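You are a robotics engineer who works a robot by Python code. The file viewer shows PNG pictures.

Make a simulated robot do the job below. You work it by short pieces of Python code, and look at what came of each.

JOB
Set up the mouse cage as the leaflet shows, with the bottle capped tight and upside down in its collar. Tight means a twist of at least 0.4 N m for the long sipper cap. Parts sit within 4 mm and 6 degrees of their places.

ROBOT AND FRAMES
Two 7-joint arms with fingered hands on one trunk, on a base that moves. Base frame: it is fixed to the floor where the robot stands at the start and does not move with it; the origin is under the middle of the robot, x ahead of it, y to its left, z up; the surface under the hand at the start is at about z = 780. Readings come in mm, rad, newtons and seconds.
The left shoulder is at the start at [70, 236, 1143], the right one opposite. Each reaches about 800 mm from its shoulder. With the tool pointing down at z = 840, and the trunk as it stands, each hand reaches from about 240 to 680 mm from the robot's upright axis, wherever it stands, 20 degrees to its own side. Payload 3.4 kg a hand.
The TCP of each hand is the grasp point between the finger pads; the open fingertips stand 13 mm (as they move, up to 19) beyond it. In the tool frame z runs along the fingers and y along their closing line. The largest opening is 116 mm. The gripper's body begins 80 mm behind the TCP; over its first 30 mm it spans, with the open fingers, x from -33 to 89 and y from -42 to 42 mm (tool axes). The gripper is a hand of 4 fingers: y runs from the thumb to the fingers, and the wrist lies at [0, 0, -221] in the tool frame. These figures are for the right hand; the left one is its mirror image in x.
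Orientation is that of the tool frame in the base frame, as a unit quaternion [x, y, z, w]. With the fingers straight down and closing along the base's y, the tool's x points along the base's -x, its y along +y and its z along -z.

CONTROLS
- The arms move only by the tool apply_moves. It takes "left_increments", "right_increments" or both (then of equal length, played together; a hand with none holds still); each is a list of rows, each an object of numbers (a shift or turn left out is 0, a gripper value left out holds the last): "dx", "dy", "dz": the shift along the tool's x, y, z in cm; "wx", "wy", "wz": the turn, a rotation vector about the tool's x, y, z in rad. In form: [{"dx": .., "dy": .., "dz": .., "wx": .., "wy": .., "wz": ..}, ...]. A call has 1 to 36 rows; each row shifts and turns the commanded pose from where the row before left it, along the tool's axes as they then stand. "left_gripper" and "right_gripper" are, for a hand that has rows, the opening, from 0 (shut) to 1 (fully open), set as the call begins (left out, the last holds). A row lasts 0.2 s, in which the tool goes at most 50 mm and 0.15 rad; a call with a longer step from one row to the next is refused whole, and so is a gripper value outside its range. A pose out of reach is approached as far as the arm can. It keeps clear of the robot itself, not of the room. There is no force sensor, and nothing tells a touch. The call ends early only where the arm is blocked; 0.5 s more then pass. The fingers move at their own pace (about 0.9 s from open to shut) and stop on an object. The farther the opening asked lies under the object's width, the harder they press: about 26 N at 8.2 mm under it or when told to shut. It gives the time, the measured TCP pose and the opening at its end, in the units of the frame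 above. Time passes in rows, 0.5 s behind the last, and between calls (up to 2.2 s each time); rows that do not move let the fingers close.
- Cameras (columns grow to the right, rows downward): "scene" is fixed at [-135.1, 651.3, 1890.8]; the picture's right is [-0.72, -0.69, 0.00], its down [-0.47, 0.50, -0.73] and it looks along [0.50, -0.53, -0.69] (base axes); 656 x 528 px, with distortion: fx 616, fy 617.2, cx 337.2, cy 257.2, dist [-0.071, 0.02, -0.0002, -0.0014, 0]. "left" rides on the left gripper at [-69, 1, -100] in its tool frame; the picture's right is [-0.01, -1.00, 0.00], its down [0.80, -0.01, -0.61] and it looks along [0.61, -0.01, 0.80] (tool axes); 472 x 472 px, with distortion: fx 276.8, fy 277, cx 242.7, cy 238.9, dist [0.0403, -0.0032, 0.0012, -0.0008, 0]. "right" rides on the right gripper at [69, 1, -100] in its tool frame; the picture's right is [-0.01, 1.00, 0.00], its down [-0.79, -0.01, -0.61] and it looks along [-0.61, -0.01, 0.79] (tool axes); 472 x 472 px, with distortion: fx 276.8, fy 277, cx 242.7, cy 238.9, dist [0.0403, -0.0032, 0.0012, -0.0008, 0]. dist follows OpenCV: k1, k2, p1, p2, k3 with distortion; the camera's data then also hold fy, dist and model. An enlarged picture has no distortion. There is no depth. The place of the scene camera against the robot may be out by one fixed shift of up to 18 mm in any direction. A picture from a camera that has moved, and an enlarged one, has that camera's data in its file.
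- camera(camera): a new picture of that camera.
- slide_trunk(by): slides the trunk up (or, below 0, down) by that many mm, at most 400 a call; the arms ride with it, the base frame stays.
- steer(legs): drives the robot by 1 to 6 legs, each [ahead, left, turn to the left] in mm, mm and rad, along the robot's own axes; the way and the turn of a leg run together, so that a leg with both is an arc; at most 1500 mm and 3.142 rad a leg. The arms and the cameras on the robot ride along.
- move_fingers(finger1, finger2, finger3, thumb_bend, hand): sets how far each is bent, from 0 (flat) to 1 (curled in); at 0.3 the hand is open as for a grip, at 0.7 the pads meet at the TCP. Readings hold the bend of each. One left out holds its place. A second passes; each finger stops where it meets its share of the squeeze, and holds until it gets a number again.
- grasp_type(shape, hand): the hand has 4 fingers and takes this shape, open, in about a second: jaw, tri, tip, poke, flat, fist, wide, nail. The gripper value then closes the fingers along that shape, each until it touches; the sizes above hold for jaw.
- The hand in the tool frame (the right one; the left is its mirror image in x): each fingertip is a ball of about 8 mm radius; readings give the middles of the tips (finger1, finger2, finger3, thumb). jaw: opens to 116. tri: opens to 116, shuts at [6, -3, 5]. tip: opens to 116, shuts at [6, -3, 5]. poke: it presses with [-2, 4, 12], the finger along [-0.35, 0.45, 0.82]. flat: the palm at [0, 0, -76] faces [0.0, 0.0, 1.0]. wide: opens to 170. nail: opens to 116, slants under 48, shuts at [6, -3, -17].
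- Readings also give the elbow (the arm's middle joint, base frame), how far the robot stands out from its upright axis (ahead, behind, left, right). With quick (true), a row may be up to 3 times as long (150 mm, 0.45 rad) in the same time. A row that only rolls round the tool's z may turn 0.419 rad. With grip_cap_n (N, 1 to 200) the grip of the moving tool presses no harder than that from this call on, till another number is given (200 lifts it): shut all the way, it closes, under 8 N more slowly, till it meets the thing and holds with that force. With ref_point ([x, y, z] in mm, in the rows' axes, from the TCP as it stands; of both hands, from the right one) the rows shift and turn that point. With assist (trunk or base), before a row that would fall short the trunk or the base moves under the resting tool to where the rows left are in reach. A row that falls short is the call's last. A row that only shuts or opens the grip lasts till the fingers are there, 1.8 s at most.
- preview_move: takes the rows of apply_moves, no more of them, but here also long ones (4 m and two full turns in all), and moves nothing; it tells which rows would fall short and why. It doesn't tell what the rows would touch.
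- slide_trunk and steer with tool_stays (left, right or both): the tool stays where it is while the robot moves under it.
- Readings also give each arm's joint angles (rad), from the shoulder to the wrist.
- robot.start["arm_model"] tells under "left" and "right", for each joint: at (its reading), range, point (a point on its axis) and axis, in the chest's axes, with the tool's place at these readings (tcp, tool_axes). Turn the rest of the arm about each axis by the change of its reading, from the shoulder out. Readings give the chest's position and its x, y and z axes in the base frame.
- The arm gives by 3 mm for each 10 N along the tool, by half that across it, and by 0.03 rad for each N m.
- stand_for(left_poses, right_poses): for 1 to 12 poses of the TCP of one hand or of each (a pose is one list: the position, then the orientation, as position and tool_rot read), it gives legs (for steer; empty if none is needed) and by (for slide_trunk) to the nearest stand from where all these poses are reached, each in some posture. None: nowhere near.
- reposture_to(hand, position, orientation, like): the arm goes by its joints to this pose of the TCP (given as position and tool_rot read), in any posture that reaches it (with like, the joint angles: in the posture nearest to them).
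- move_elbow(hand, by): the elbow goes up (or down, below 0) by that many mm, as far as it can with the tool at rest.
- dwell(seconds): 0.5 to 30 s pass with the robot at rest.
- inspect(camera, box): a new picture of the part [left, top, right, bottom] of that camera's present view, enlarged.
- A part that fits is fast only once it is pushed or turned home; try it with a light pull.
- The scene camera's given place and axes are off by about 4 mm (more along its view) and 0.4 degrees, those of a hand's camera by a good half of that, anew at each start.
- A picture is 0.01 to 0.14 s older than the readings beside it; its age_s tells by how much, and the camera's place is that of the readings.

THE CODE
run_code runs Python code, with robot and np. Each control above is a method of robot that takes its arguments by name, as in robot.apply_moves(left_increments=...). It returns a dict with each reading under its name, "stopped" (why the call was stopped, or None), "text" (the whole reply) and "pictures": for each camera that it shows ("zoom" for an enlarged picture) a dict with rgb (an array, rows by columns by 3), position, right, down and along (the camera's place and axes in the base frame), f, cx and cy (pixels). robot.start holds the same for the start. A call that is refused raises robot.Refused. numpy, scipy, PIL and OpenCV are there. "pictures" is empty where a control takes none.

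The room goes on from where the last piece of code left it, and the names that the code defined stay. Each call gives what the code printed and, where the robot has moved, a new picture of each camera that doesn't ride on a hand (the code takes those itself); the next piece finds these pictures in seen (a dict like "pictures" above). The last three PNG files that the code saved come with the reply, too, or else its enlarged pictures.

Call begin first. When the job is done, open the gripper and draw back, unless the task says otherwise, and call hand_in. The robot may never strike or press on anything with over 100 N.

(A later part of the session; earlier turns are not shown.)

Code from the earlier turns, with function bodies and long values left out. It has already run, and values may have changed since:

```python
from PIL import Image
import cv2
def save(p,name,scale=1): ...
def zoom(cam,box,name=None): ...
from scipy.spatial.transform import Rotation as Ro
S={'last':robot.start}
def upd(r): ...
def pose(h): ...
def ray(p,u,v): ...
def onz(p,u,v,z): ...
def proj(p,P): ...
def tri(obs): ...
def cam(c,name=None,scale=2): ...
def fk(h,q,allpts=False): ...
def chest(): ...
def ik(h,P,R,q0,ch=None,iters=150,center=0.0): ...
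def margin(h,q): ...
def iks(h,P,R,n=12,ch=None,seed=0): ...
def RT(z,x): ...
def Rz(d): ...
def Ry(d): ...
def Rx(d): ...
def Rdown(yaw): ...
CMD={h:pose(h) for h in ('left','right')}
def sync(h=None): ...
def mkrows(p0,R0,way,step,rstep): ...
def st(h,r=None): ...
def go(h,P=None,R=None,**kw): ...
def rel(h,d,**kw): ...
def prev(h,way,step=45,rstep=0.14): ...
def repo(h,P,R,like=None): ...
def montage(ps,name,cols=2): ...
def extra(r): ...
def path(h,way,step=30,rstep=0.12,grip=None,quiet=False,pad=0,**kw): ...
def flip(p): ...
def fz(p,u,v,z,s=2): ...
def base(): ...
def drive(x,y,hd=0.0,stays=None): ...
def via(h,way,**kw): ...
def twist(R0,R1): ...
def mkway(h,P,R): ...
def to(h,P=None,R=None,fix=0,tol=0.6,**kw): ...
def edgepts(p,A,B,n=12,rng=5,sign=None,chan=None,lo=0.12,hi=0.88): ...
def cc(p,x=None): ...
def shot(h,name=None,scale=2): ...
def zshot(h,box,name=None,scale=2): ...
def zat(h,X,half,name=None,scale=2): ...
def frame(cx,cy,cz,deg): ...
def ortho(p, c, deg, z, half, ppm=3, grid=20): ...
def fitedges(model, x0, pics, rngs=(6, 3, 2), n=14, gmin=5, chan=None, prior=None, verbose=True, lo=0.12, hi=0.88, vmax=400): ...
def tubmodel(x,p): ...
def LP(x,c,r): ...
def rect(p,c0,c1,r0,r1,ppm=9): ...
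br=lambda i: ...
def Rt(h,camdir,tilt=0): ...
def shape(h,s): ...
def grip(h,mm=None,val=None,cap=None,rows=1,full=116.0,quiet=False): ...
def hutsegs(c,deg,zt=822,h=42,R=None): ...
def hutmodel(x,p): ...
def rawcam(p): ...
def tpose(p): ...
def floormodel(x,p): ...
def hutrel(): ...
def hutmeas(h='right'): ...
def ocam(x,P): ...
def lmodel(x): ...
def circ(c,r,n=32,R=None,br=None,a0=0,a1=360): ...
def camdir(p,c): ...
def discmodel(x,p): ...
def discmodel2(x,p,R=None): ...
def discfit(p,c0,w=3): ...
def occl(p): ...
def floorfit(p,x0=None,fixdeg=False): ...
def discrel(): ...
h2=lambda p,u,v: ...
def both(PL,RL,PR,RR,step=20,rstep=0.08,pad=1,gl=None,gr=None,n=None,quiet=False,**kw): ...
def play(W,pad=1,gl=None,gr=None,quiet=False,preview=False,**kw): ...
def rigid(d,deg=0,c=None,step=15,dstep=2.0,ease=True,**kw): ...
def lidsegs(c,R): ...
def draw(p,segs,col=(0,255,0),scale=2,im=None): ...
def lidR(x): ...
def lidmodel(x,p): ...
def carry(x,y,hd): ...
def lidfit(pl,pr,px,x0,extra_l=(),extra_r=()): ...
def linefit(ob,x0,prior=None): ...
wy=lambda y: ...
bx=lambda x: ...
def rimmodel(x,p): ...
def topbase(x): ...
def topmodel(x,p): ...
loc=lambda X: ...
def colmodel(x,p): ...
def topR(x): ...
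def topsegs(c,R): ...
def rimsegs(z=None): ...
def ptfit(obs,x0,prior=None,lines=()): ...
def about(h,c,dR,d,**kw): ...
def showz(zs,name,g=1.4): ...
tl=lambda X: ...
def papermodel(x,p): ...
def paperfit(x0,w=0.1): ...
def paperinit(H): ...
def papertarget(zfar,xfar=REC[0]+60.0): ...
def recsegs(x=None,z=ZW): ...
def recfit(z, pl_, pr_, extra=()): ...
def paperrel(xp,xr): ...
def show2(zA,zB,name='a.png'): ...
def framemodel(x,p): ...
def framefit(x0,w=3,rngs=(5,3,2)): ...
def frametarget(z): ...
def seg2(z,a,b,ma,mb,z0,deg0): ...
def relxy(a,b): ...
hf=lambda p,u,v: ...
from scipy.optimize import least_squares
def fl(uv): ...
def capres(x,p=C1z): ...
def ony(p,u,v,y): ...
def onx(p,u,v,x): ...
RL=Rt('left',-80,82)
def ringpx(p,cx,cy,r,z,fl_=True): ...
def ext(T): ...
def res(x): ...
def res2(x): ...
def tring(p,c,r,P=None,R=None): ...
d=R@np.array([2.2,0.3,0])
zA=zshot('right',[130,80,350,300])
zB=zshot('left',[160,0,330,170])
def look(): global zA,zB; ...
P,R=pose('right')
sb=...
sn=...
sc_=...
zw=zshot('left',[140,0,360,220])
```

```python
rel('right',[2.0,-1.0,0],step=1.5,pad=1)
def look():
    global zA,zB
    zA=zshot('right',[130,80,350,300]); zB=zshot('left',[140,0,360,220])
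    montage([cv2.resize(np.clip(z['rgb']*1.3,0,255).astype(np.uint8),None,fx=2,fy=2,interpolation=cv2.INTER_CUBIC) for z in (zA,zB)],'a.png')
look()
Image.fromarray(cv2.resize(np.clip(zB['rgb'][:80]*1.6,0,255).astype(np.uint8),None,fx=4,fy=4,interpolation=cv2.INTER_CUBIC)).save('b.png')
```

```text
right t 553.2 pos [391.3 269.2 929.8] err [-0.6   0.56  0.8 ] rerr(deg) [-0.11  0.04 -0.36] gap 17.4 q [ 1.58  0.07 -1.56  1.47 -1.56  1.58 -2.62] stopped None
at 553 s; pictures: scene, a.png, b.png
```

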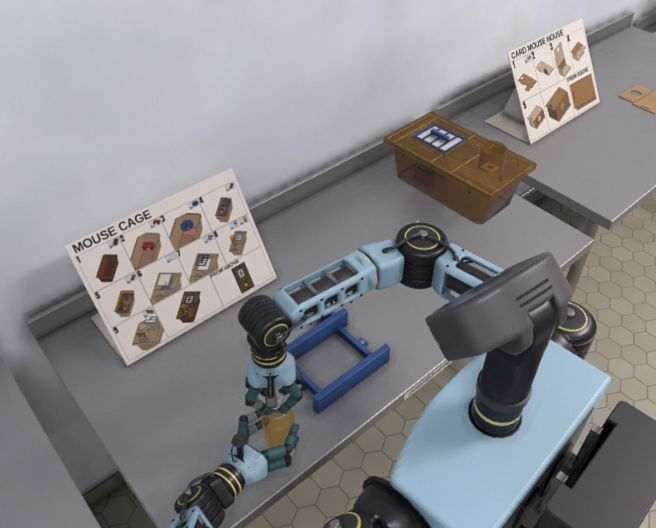

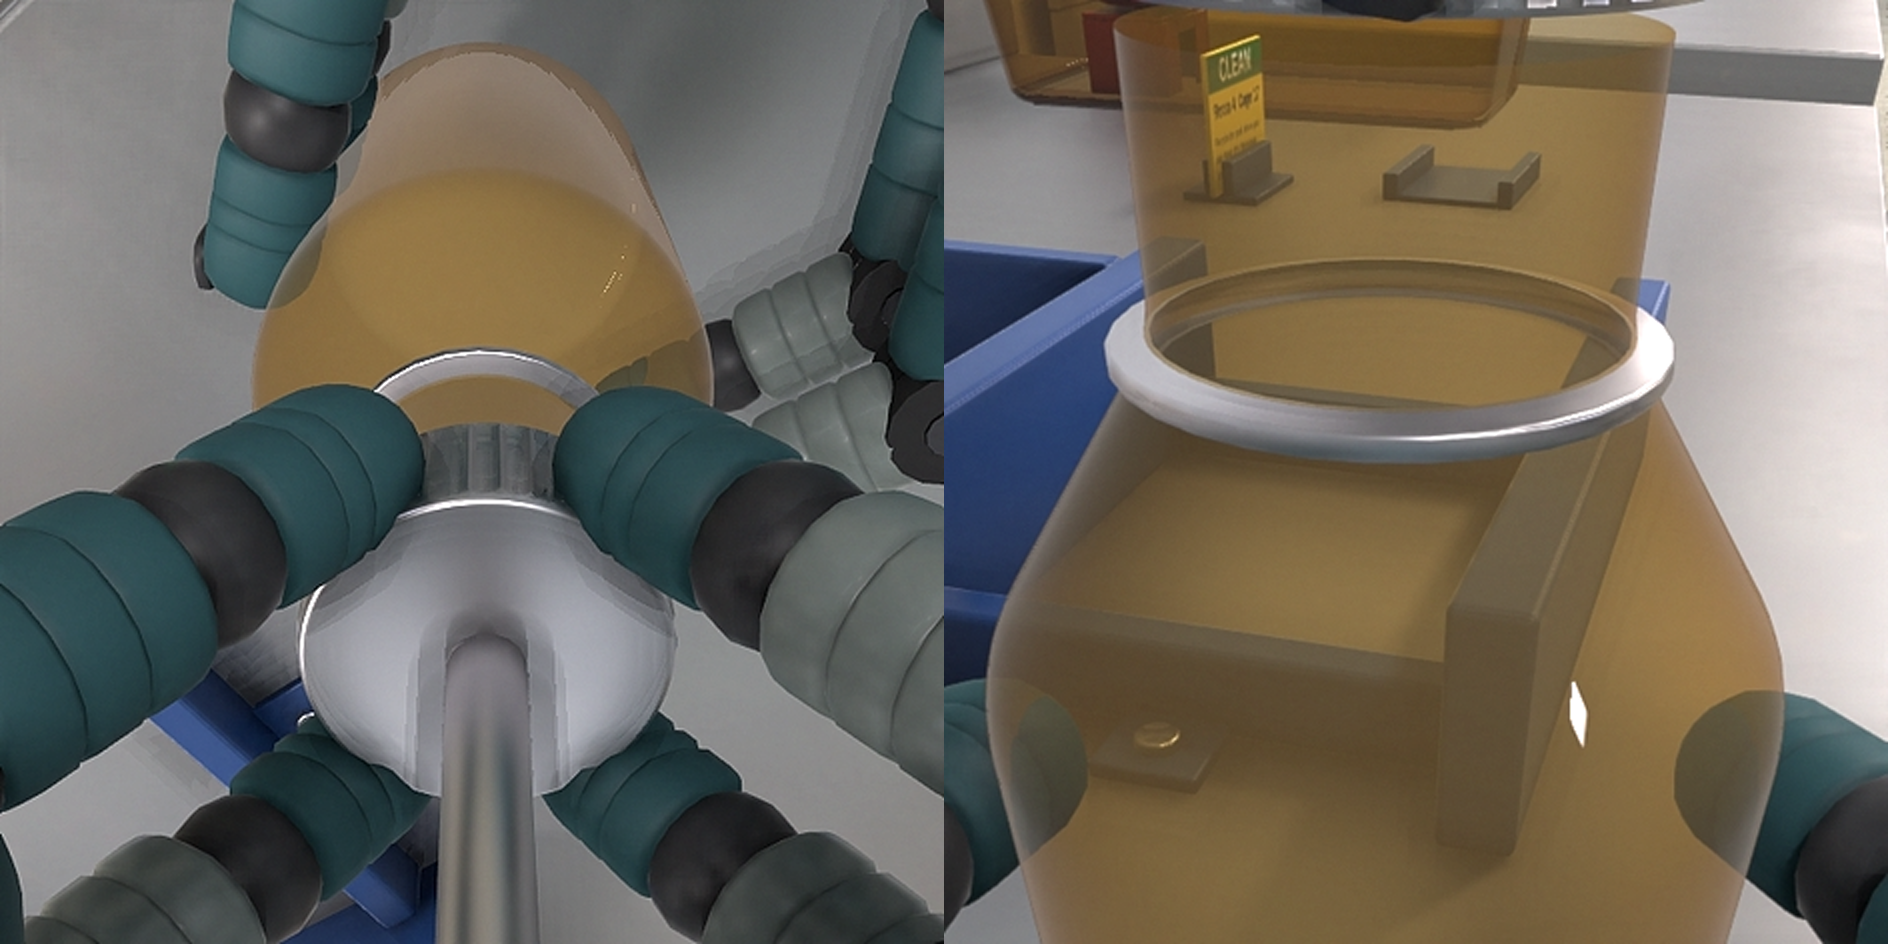

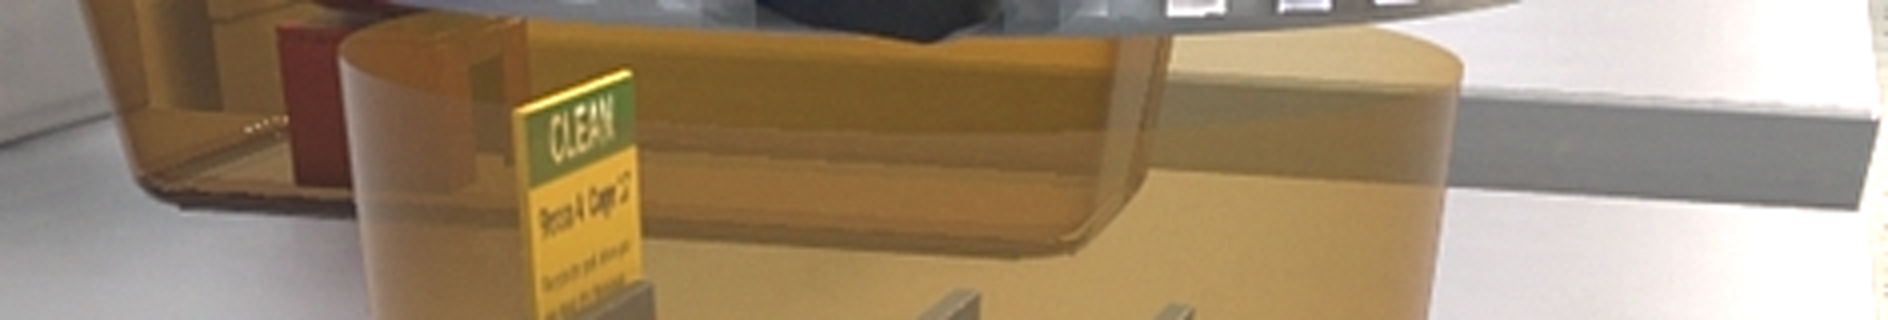

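```python
rel('right',[0.2,-1.5,-0.8],step=1.5,pad=1)
look(); a1=zA
rel('right',[0,0,-3],step=1,pad=1)
look()
print(pose('left')[0],S['last']['right_fingertips'])
```

```text
right t 554.4 pos [391.6 266.9 927.9] err [-0.5  -0.24 -0.3 ] rerr(deg) [-0.11  0.04 -0.36] gap 17.4 q [ 1.58  0.08 -1.56  1.47 -1.56  1.58 -2.62] stopped None
right t 555.8 pos [392.7 266.3 927.2] err [ 0.6  -0.84  2.  ] rerr(deg) [-0.11  0.04 -0.36] gap 17.4 q [ 1.58  0.08 -1.57  1.47 -1.56  1.58 -2.62] stopped None
[388.9 270.5 841.4] [[19.2, 15.0, 3.0], [-18.9, 13.9, 3.0], [-19.5, -13.9, 2.0], [19.3, -13.2, 3.0]]
at 556 s; pictures: scene, a.png
```

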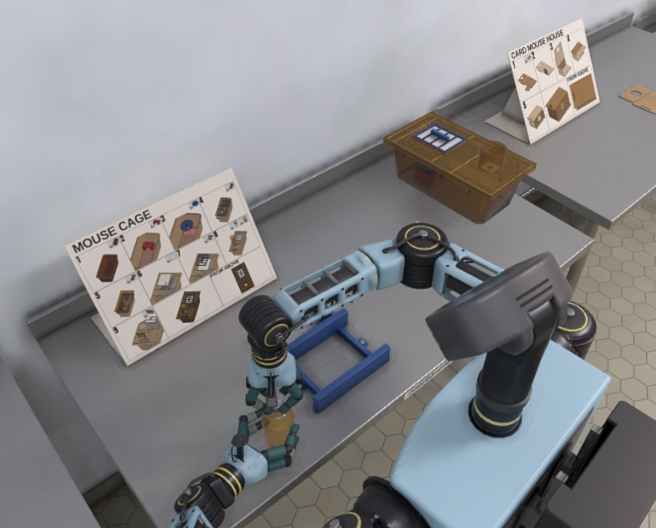

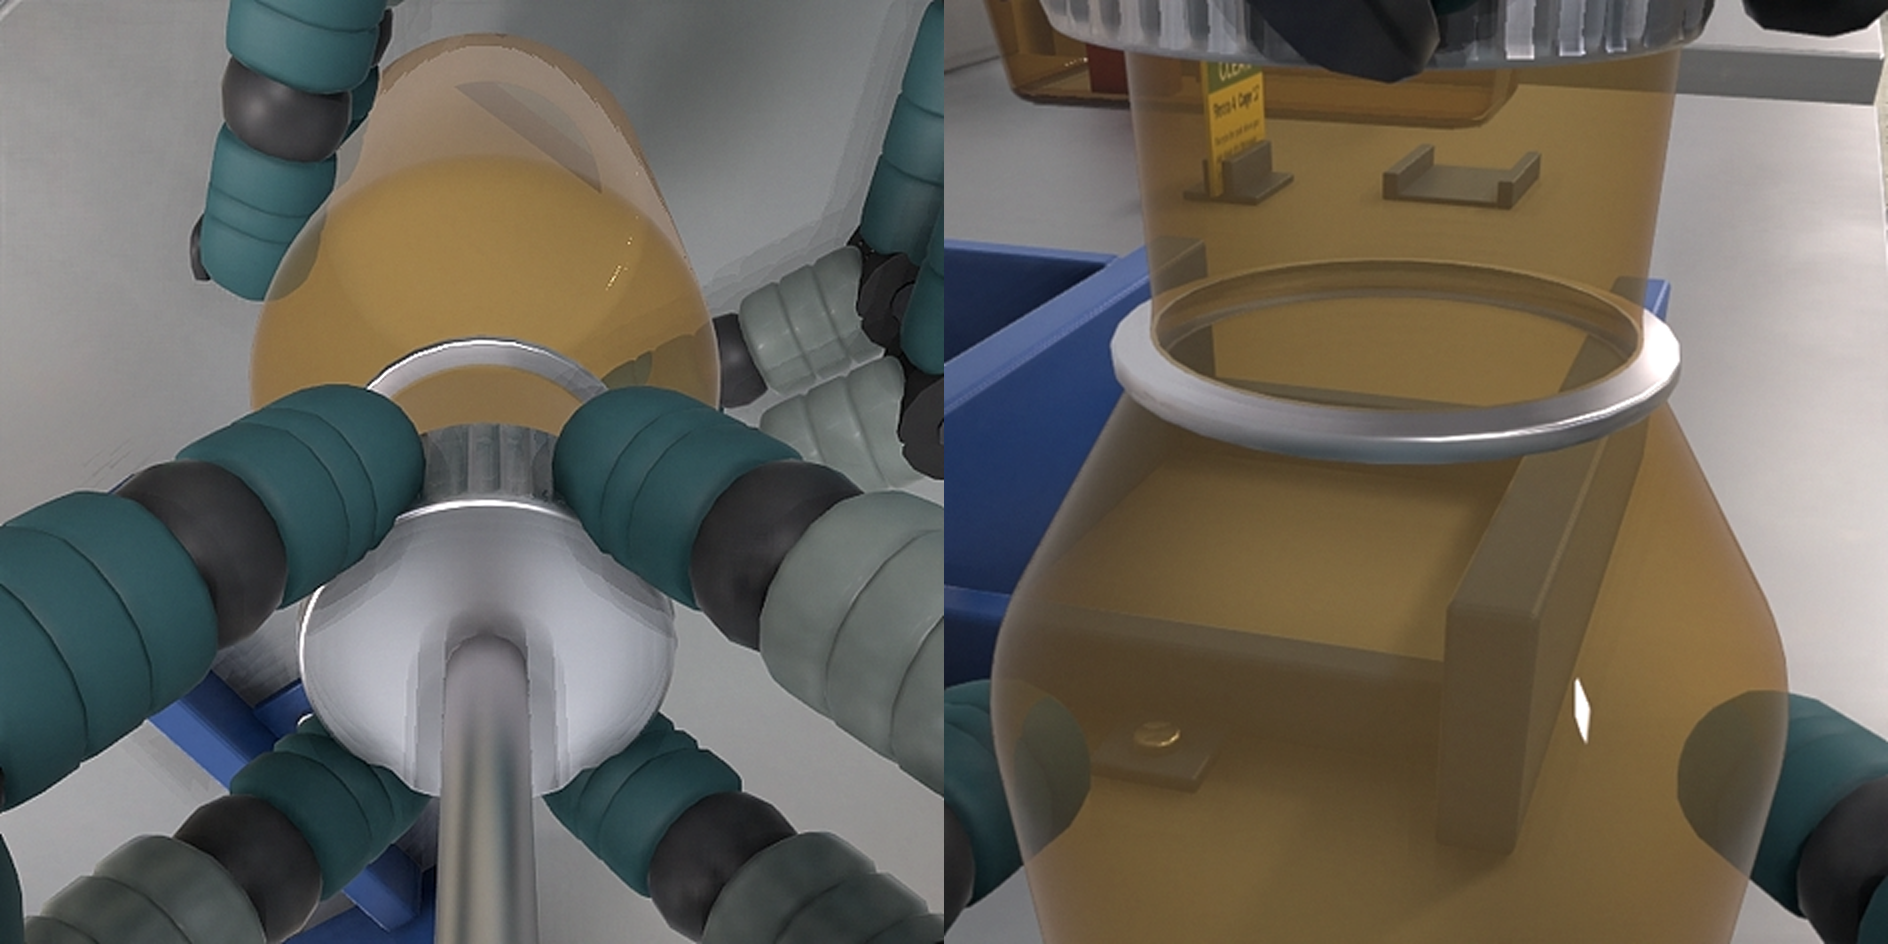

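```python
rel('right',[0,0,2.5],step=1.5,pad=0)
rel('right',[-1.3,0.2,0],step=1.5,pad=1)
look()
```

```text
right t 556.8 pos [391.1 266.  928.3] err [-1.   -1.14  0.6 ] rerr(deg) [-0.11  0.04 -0.36] gap 17.4 q [ 1.58  0.08 -1.56  1.47 -1.56  1.58 -2.62] stopped None
right t 557.8 pos [390.2 267.7 928.2] err [-0.6   0.36  0.5 ] rerr(deg) [-0.11  0.04 -0.36] gap 17.4 q [ 1.58  0.08 -1.56  1.48 -1.56  1.58 -2.61] stopped None
at 558 s; pictures: scene, a.png
```

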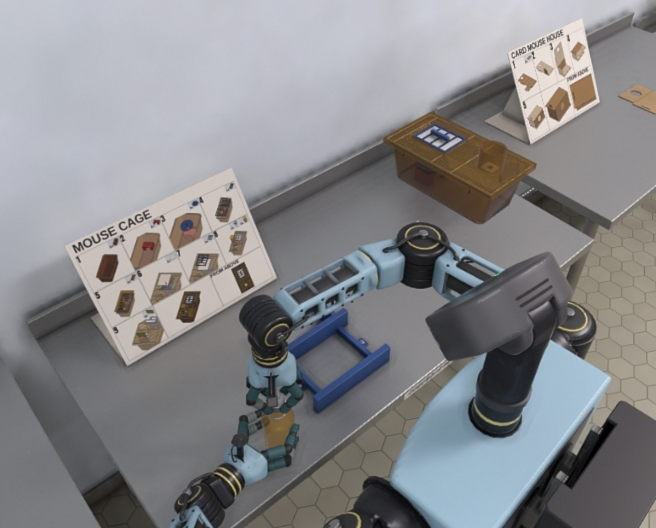

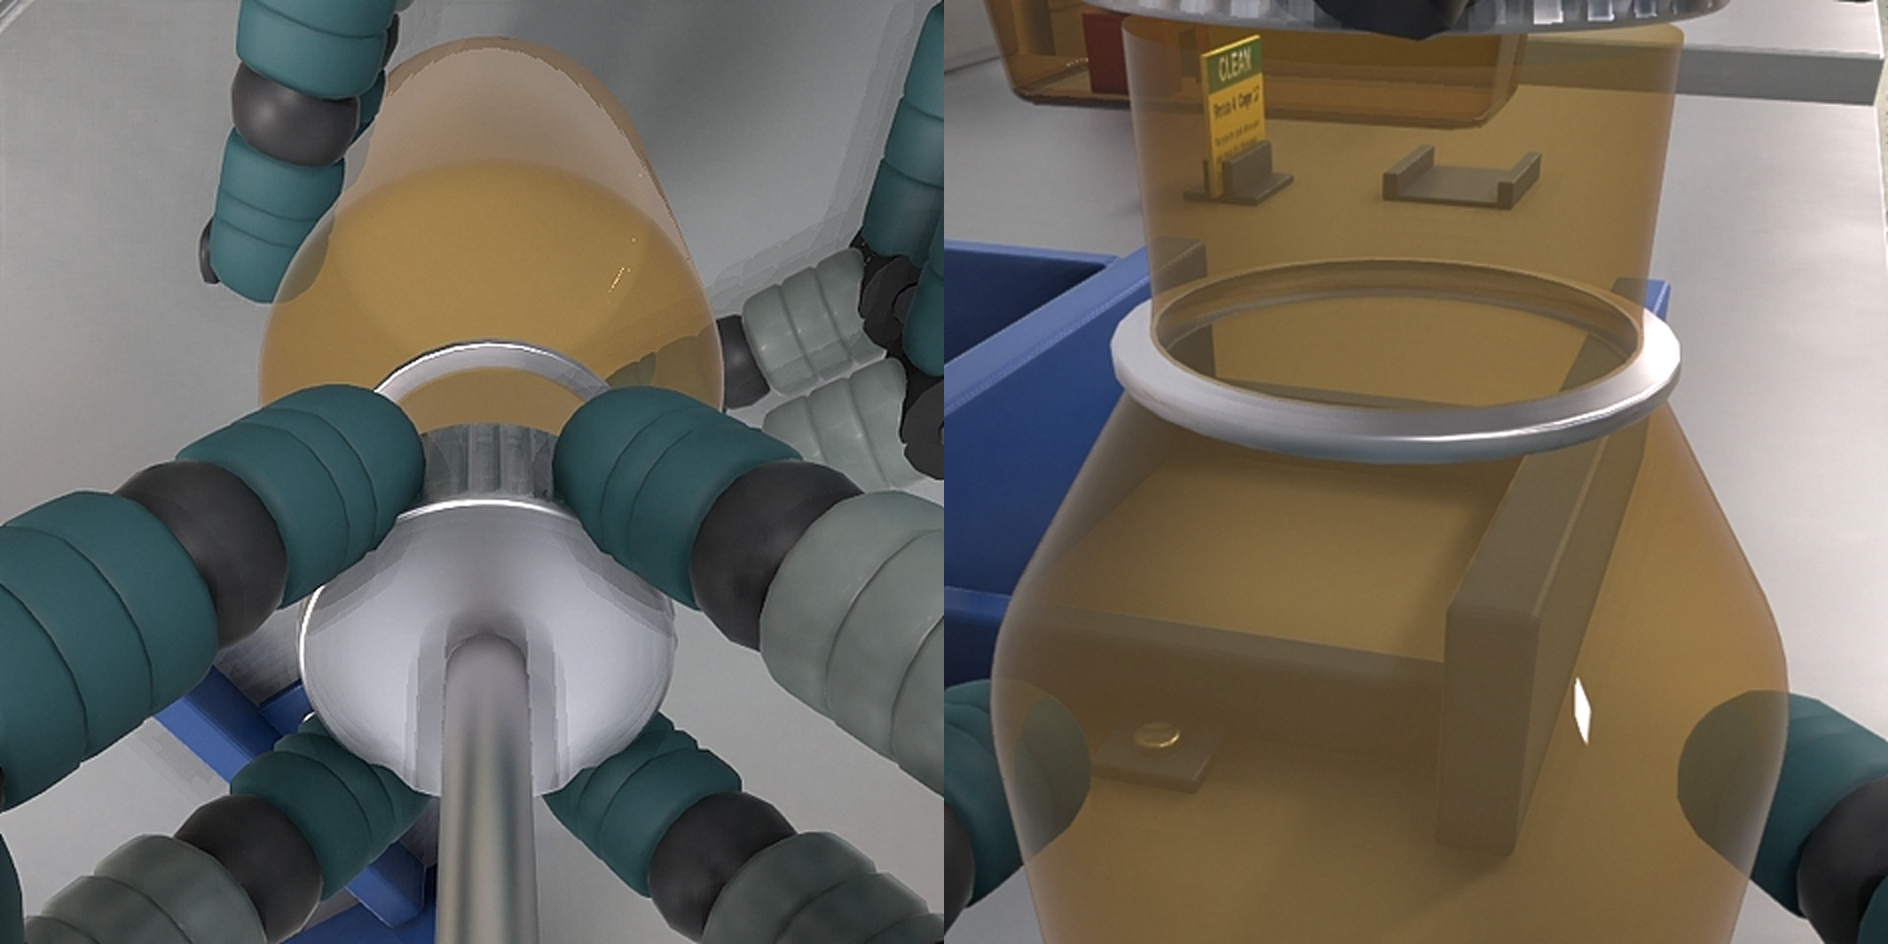

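```python
for k in range(4):
    rel('right',[0,0,-1.5],step=1.5,pad=1)
    if pose('right')[0][2]-CMD['right'][0][2]>2.0: break
look()
```

```text
right t 558.8 pos [390.2 266.2 927.3] err [-0.6  -1.14  1.1 ] rerr(deg) [-0.11  0.04 -0.36] gap 17.4 q [ 1.58  0.08 -1.57  1.48 -1.56  1.58 -2.62] stopped None
right t 559.8 pos [389.9 265.9 927. ] err [-0.9  -1.44  2.3 ] rerr(deg) [ 0.    0.   -0.62] gap 17.8 q [ 1.58  0.08 -1.57  1.48 -1.56  1.57 -2.62] stopped None
at 560 s; pictures: scene, a.png
```

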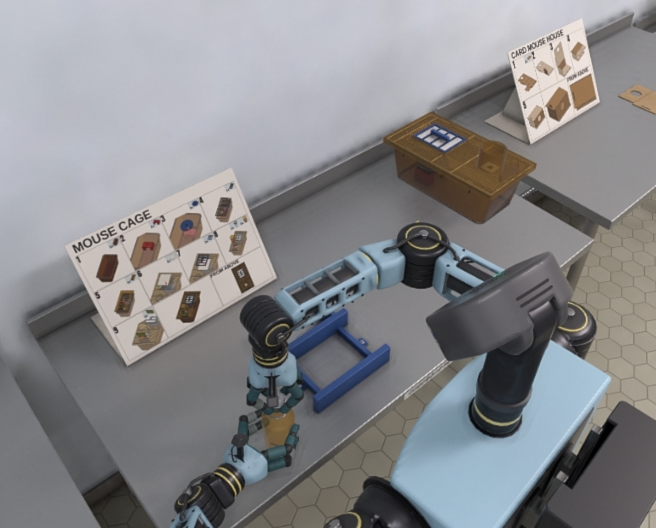

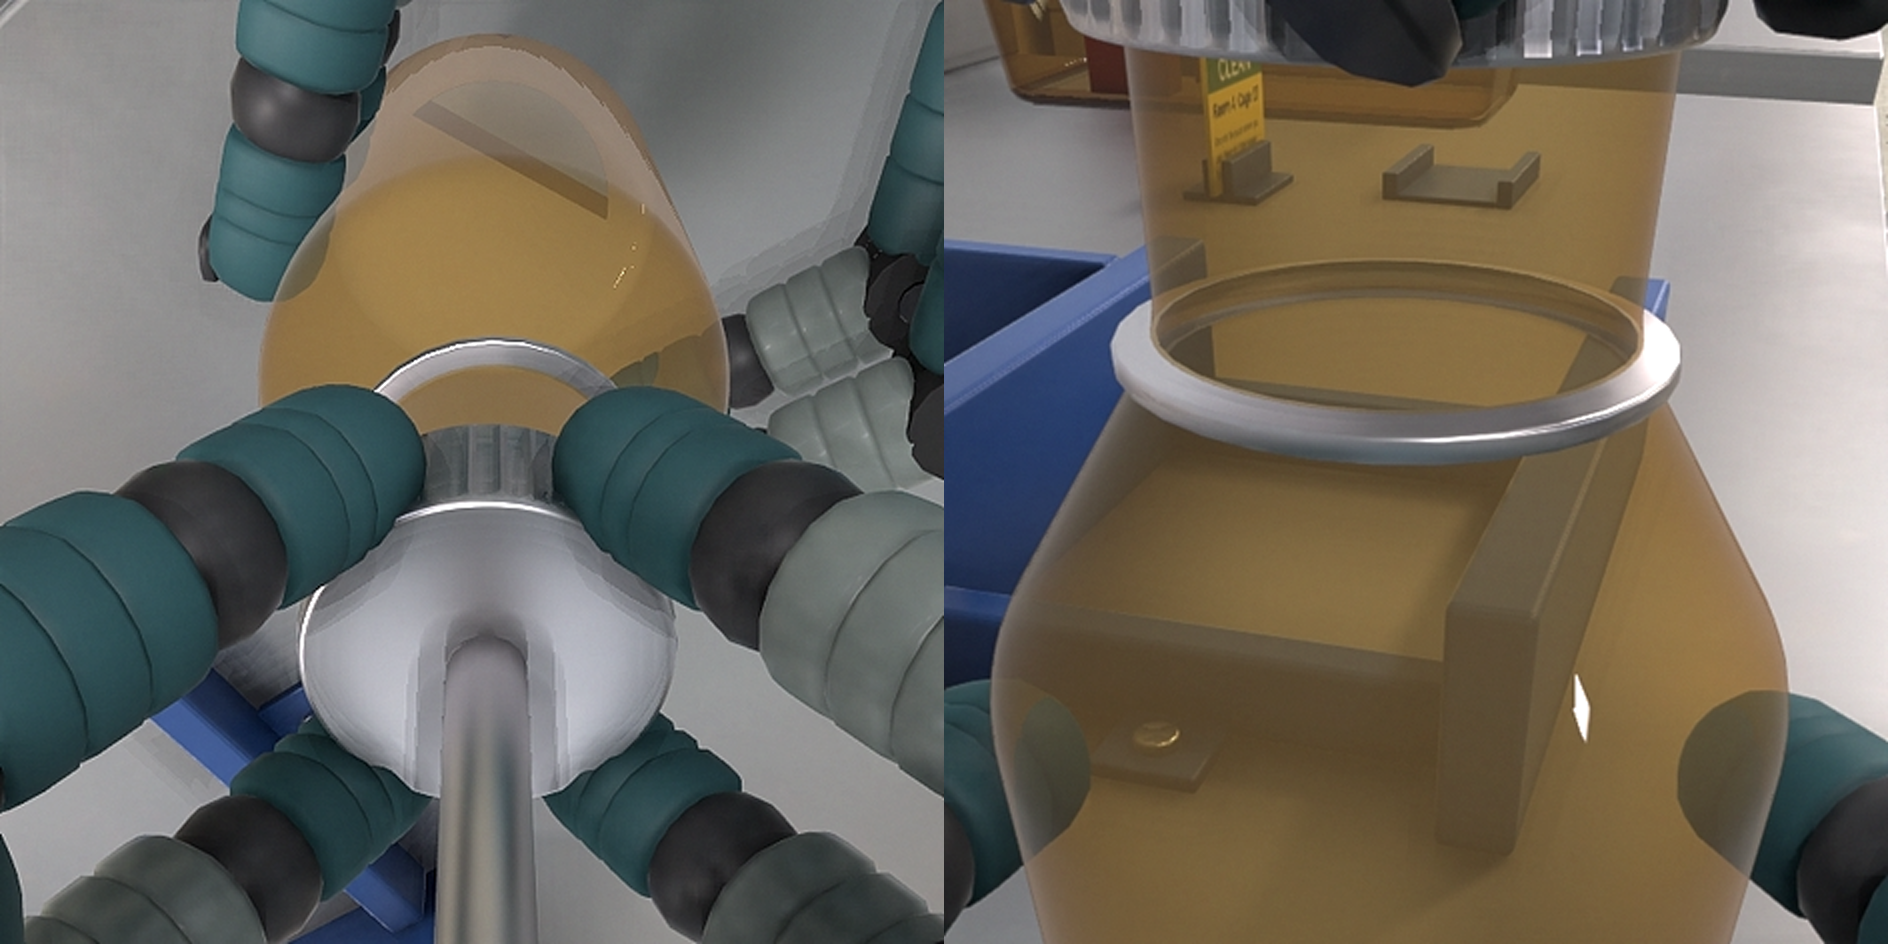

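```python
def turn(deg,dz=0,rs=0.2,pad=1,**kw):
    P,R=CMD['right']; go('right',P+[0,0,dz],Rz(-deg)@R,rstep=rs,step=5,pad=pad,**kw)
ims=[]
def snap():
    a=zshot('right',[130,80,350,300]); b=zshot('left',[140,0,360,220]); ims.extend([np.clip(a['rgb']*1.3,0,255).astype(np.uint8),np.clip(b['rgb']*1.3,0,255).astype(np.uint8)]); return a,b
rel('right',[0,0,0.8],step=1.5,pad=0)
for k in range(3):
    turn(43,0,rs=0.12); zA,zB=snap()
montage(ims,'a.png',cols=2); look()
montage(ims,'b.png',cols=2)
```

```text
right t 560.6 pos [390.3 266.2 927. ] err [-0.5  -1.14  1.5 ] rerr(deg) [-0.04 -0.11 -0.36] gap 17.9 q [ 1.58  0.08 -1.57  1.48 -1.56  1.58 -2.62] stopped None
right t 562.8 pos [389.3 267.7 926. ] err [-1.5   0.36  0.5 ] rerr(deg) [-0.15 -0.17 -0.31] gap 17.6 q [ 1.61  0.08 -1.59  1.48 -1.54  1.55 -1.86] stopped None
right t 565.0 pos [390.1 266.  923.8] err [-0.7  -1.34 -1.7 ] rerr(deg) [-0.15  0.05 -0.12] gap 17.5 q [ 1.61  0.08 -1.6   1.48 -1.53  1.55 -1.12] stopped None
right t 567.2 pos [389.8 266.3 924. ] err [-1.   -1.04 -1.5 ] rerr(deg) [ 0.01 -0.11 -0.21] gap 17.5 q [ 1.62  0.08 -1.61  1.48 -1.52  1.54 -0.36] stopped None
at 567 s; pictures: scene, a.png, b.png
```

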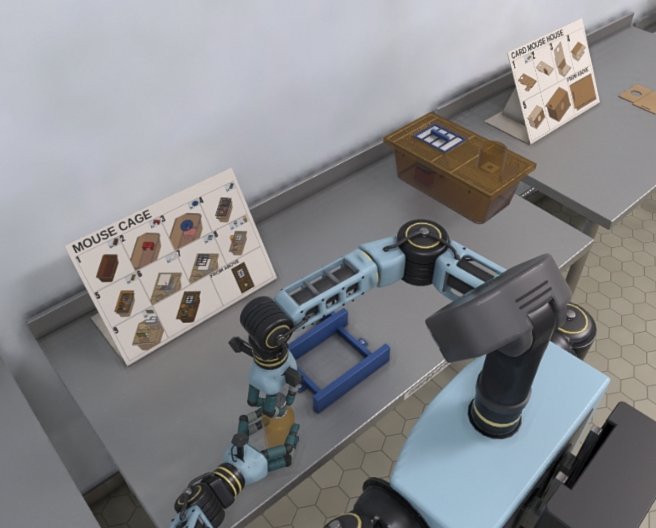

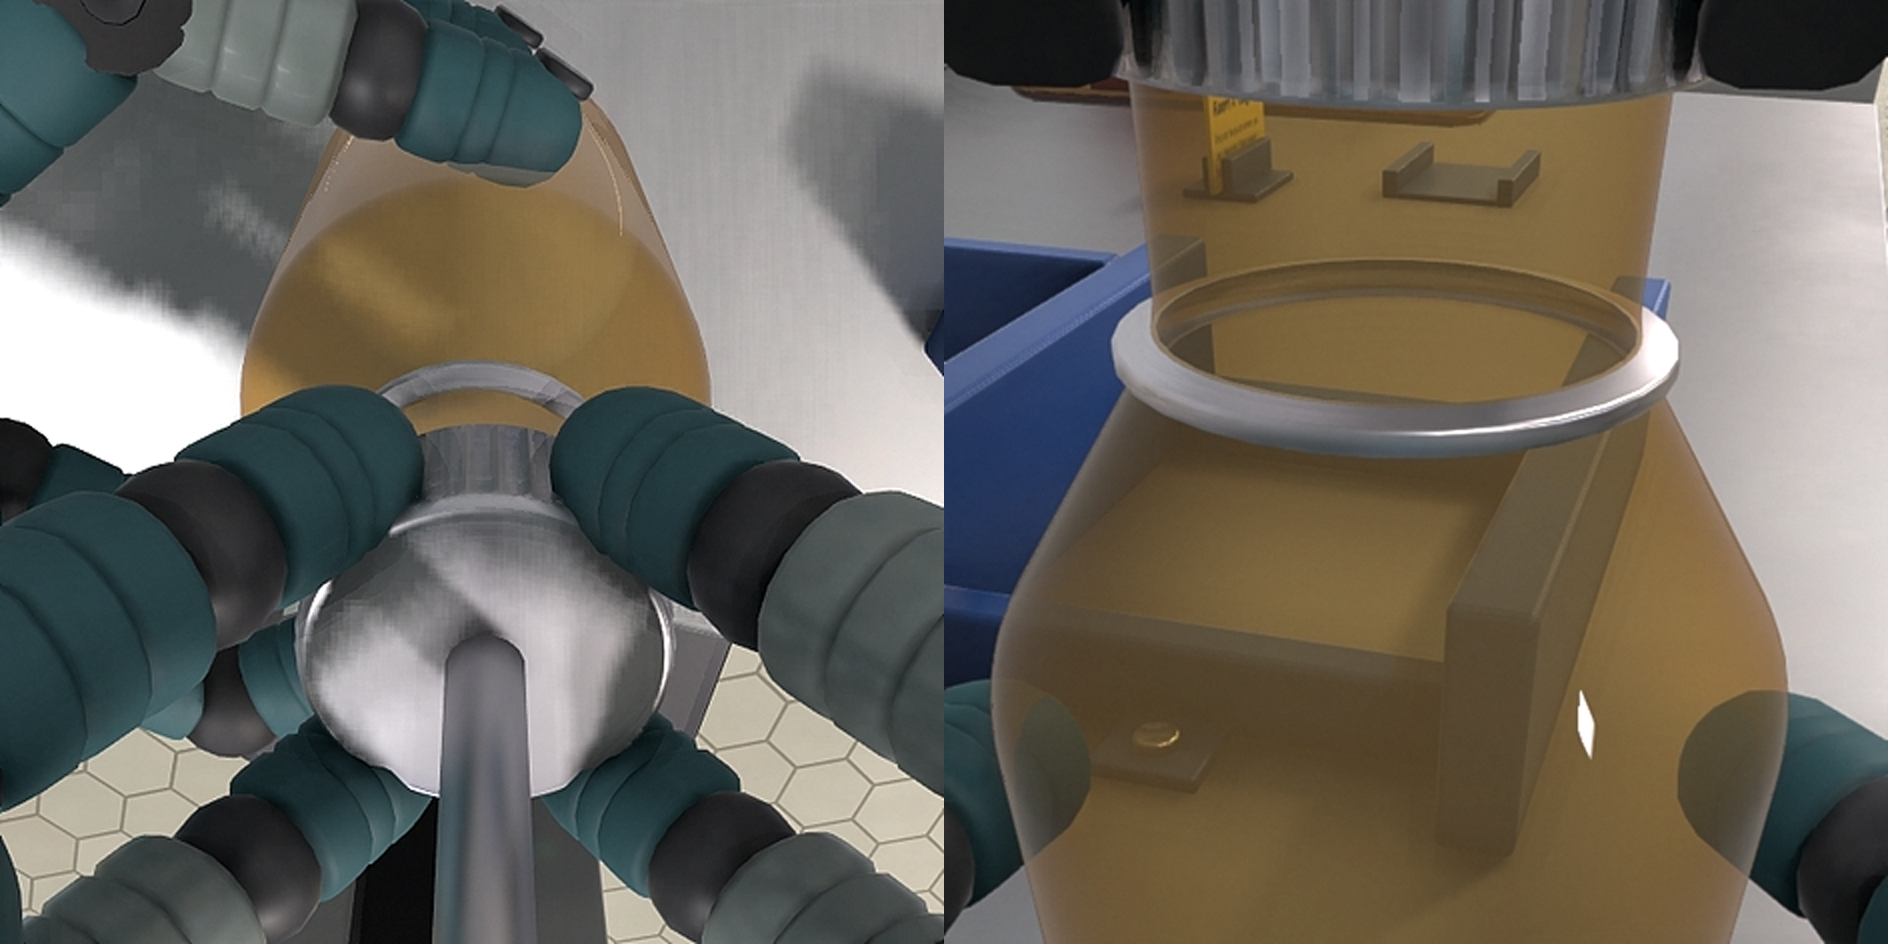

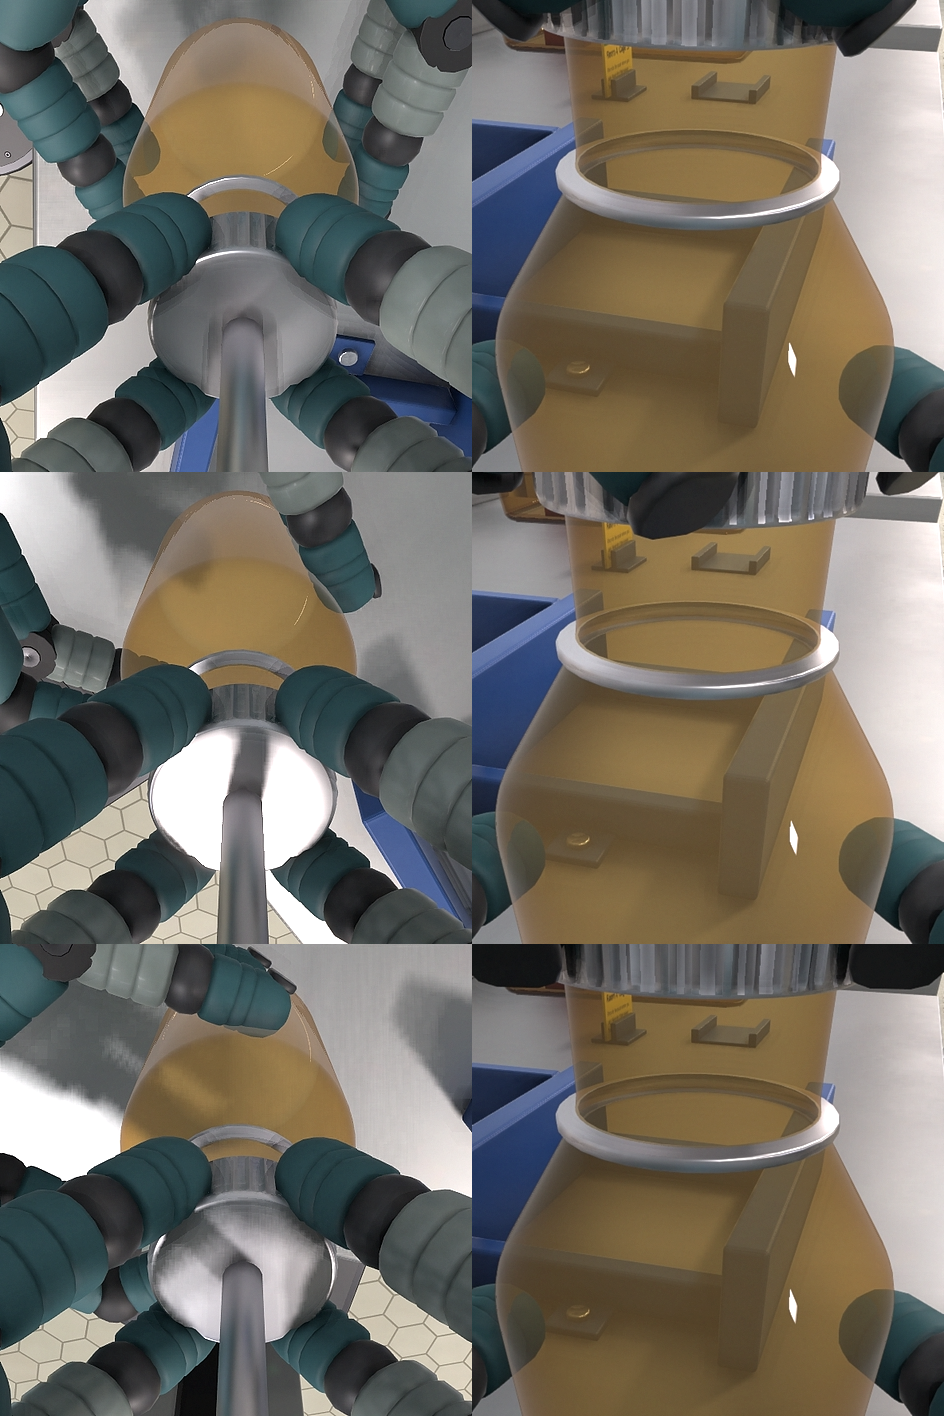

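```python
rel('right',[0,1.2,0],step=1.5,pad=0)
for k in range(7):
    rel('right',[0,0,-2],step=2,pad=1)
    if pose('right')[0][2]-CMD['right'][0][2]>1.8: break
look(); print(pose('left')[0])
```

```text
right t 568.0 pos [390.6 267.5 924.9] err [-0.2  -1.04 -0.6 ] rerr(deg) [ 0.01 -0.11 -0.21] gap 17.5 q [ 1.62  0.07 -1.61  1.47 -1.52  1.54 -0.37] stopped None
right t 569.0 pos [392.1 268.2 923.3] err [ 1.3  -0.34 -0.2 ] rerr(deg) [ 0.01 -0.11 -0.21] gap 17.5 q [ 1.62  0.07 -1.61  1.48 -1.52  1.54 -0.36] stopped None
right t 570.0 pos [390.4 268.2 920.8] err [-0.4  -0.34 -0.7 ] rerr(deg) [ 0.01 -0.11 -0.21] gap 17.5 q [ 1.62  0.07 -1.61  1.48 -1.53  1.54 -0.36] stopped None
right t 571.0 pos [391.8 269.1 920. ] err [1.   0.56 0.5 ] rerr(deg) [ 0.01 -0.11 -0.21] gap 18.0 q [ 1.61  0.07 -1.61  1.47 -1.53  1.53 -0.37] stopped None
right t 572.0 pos [390.9 267.5 918.2] err [ 0.1  -1.04  0.7 ] rerr(deg) [ 0.01 -0.11 -0.21] gap 18.0 q [ 1.61  0.07 -1.61  1.47 -1.53  1.53 -0.36] stopped None
right t 573.0 pos [390.9 267.3 918.6] err [ 0.1  -1.24  3.1 ] rerr(deg) [ 0.01 -0.11 -0.21] gap 18.2 q [ 1.61  0.07 -1.62  1.48 -1.53  1.53 -0.36] stopped None
[389.2 269.2 841.2]
at 573 s; pictures: scene, a.png
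```

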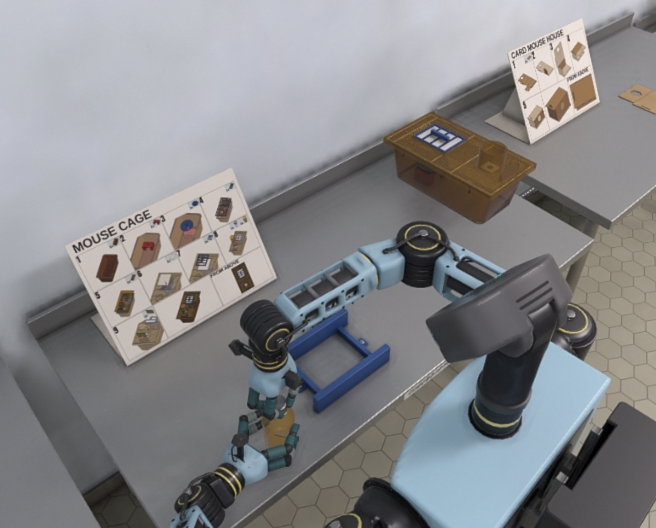

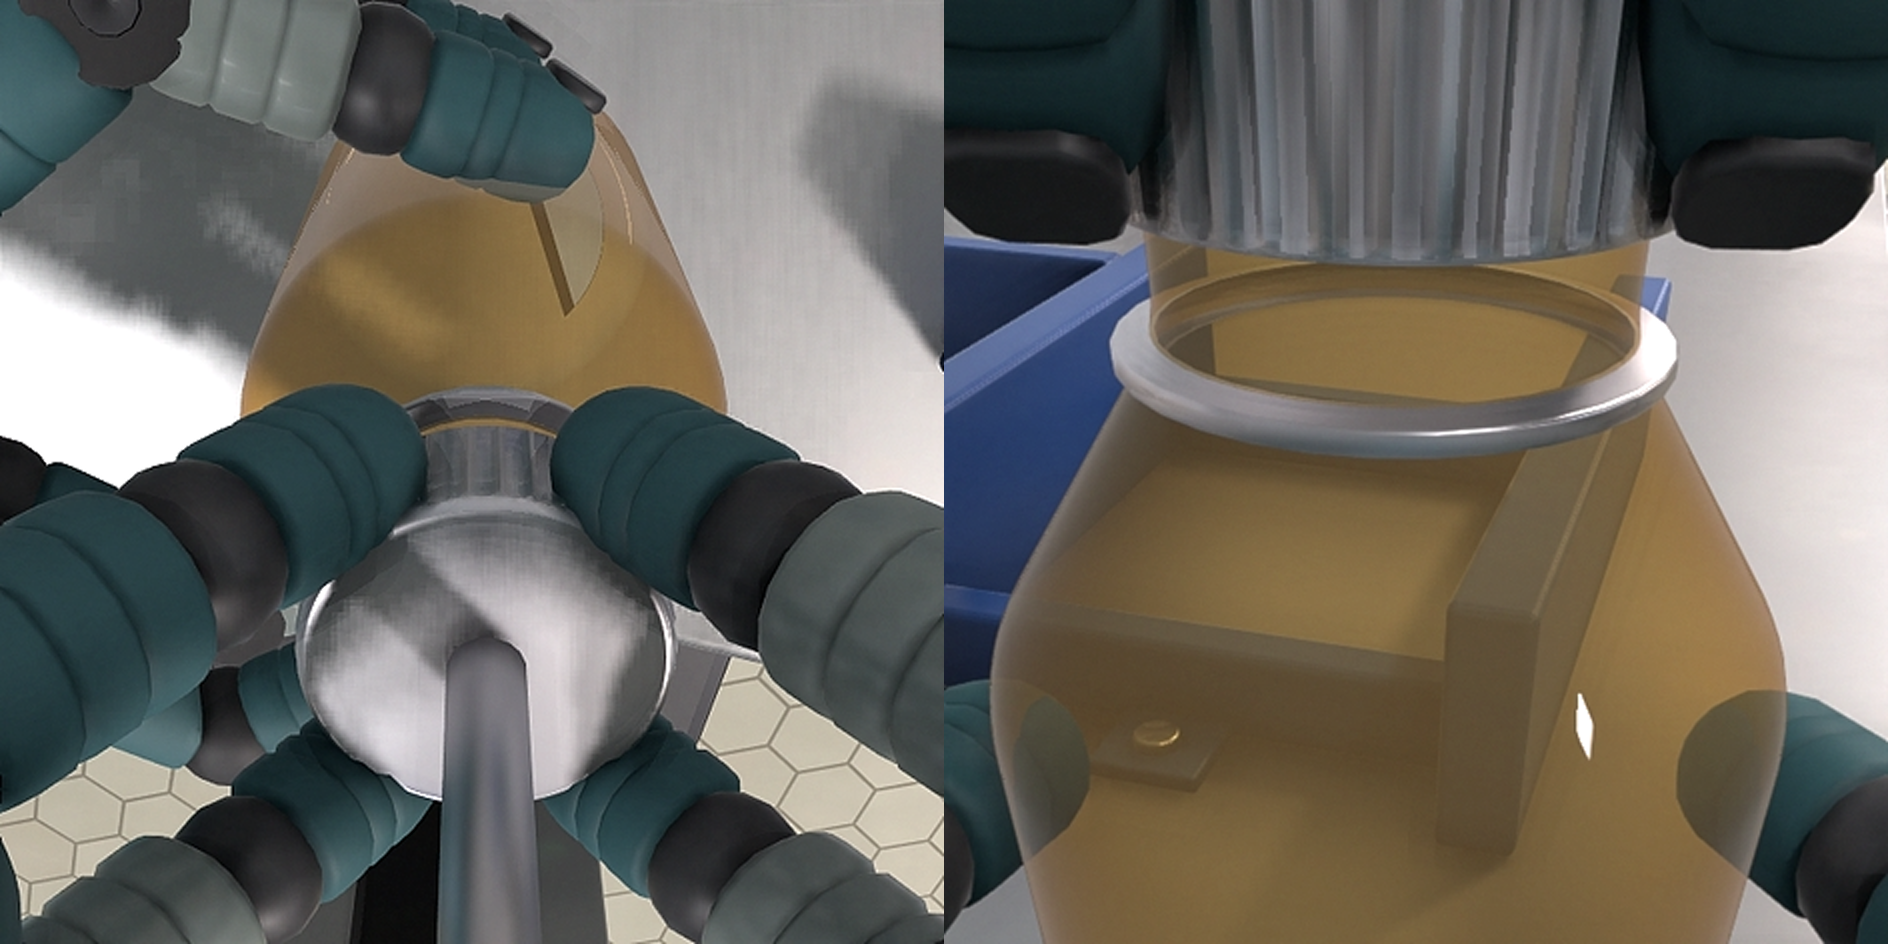

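```python
ims=[]
rel('right',[0,0,0.8],step=1.5,pad=0)
for k in range(4):
    turn(45,-0.3,rs=0.12); zA,zB=snap(); print('   left',pose('left')[0],np.degrees(Ro.from_matrix(pose('left')[1]@RL.T).as_rotvec()).round(2),S['last']['right_fingertips'])
    e=np.degrees(Ro.from_matrix(pose('right')[1]@CMD['right'][1].T).as_rotvec())
    if abs(e[2])>1.2: break
montage(ims,'b.png',cols=4)
```

```text
right t 573.8 pos [390.7 267.3 918.7] err [-0.1  -1.24  2.4 ] rerr(deg) [ 0.02 -0.23 -0.21] gap 17.7 q [ 1.61  0.07 -1.62  1.48 -1.53  1.53 -0.36] stopped None
right t 576.0 pos [391.2 267.8 918.3] err [ 0.4  -0.74  2.3 ] rerr(deg) [-0.22  0.07 -0.06] gap 17.5 q [ 1.61  0.07 -1.62  1.47 -1.52  1.53  0.41] stopped None
   left [389.2 269.3 841.2] [0.1  0.16 0.19] [[19.3, 14.4, 2.7], [-18.9, 13.9, 3.0], [-19.5, -13.9, 2.0], [19.3, -13.2, 3.0]]
right t 578.2 pos [390.2 266.7 916.9] err [-0.6  -1.84  1.2 ] rerr(deg) [-0.15 -0.18 -0.25] gap 17.5 q [ 1.62  0.07 -1.63  1.47 -1.52  1.52  1.2 ] stopped None
   left [389.2 269.1 841.2] [-0.01  0.14  0.31] [[19.3, 14.4, 2.7], [-18.9, 13.9, 3.0], [-19.5, -13.9, 2.0], [19.3, -13.2, 3.0]]
right t 580.4 pos [390.1 266.6 916.7] err [-0.7  -1.94  1.3 ] rerr(deg) [ 0.05 -0.1  -0.17] gap 17.4 q [ 1.63  0.07 -1.64  1.47 -1.51  1.51  1.99] stopped None
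   left [389.1 269.2 841.2] [ 0.1   0.06 -0.06] [[19.3, 14.4, 2.7], [-18.9, 13.9, 3.0], [-19.5, -13.9, 2.0], [19.3, -13.2, 3.0]]
right t 582.6 pos [390.5 268.7 917.9] err [-0.3   0.16  2.8 ] rerr(deg) [ 0.01 -0.11 -0.1 ] gap 17.3 q [ 1.64  0.07 -1.65  1.47 -1.5   1.5   2.77] stopped None
   left [389.3 269.5 841.2] [0.1  0.16 0.19] [[19.3, 14.4, 2.7], [-18.9, 13.9, 3.0], [-19.5, -13.9, 2.0], [19.3, -13.2, 3.0]]
at 583 s; pictures: scene, b.png
```

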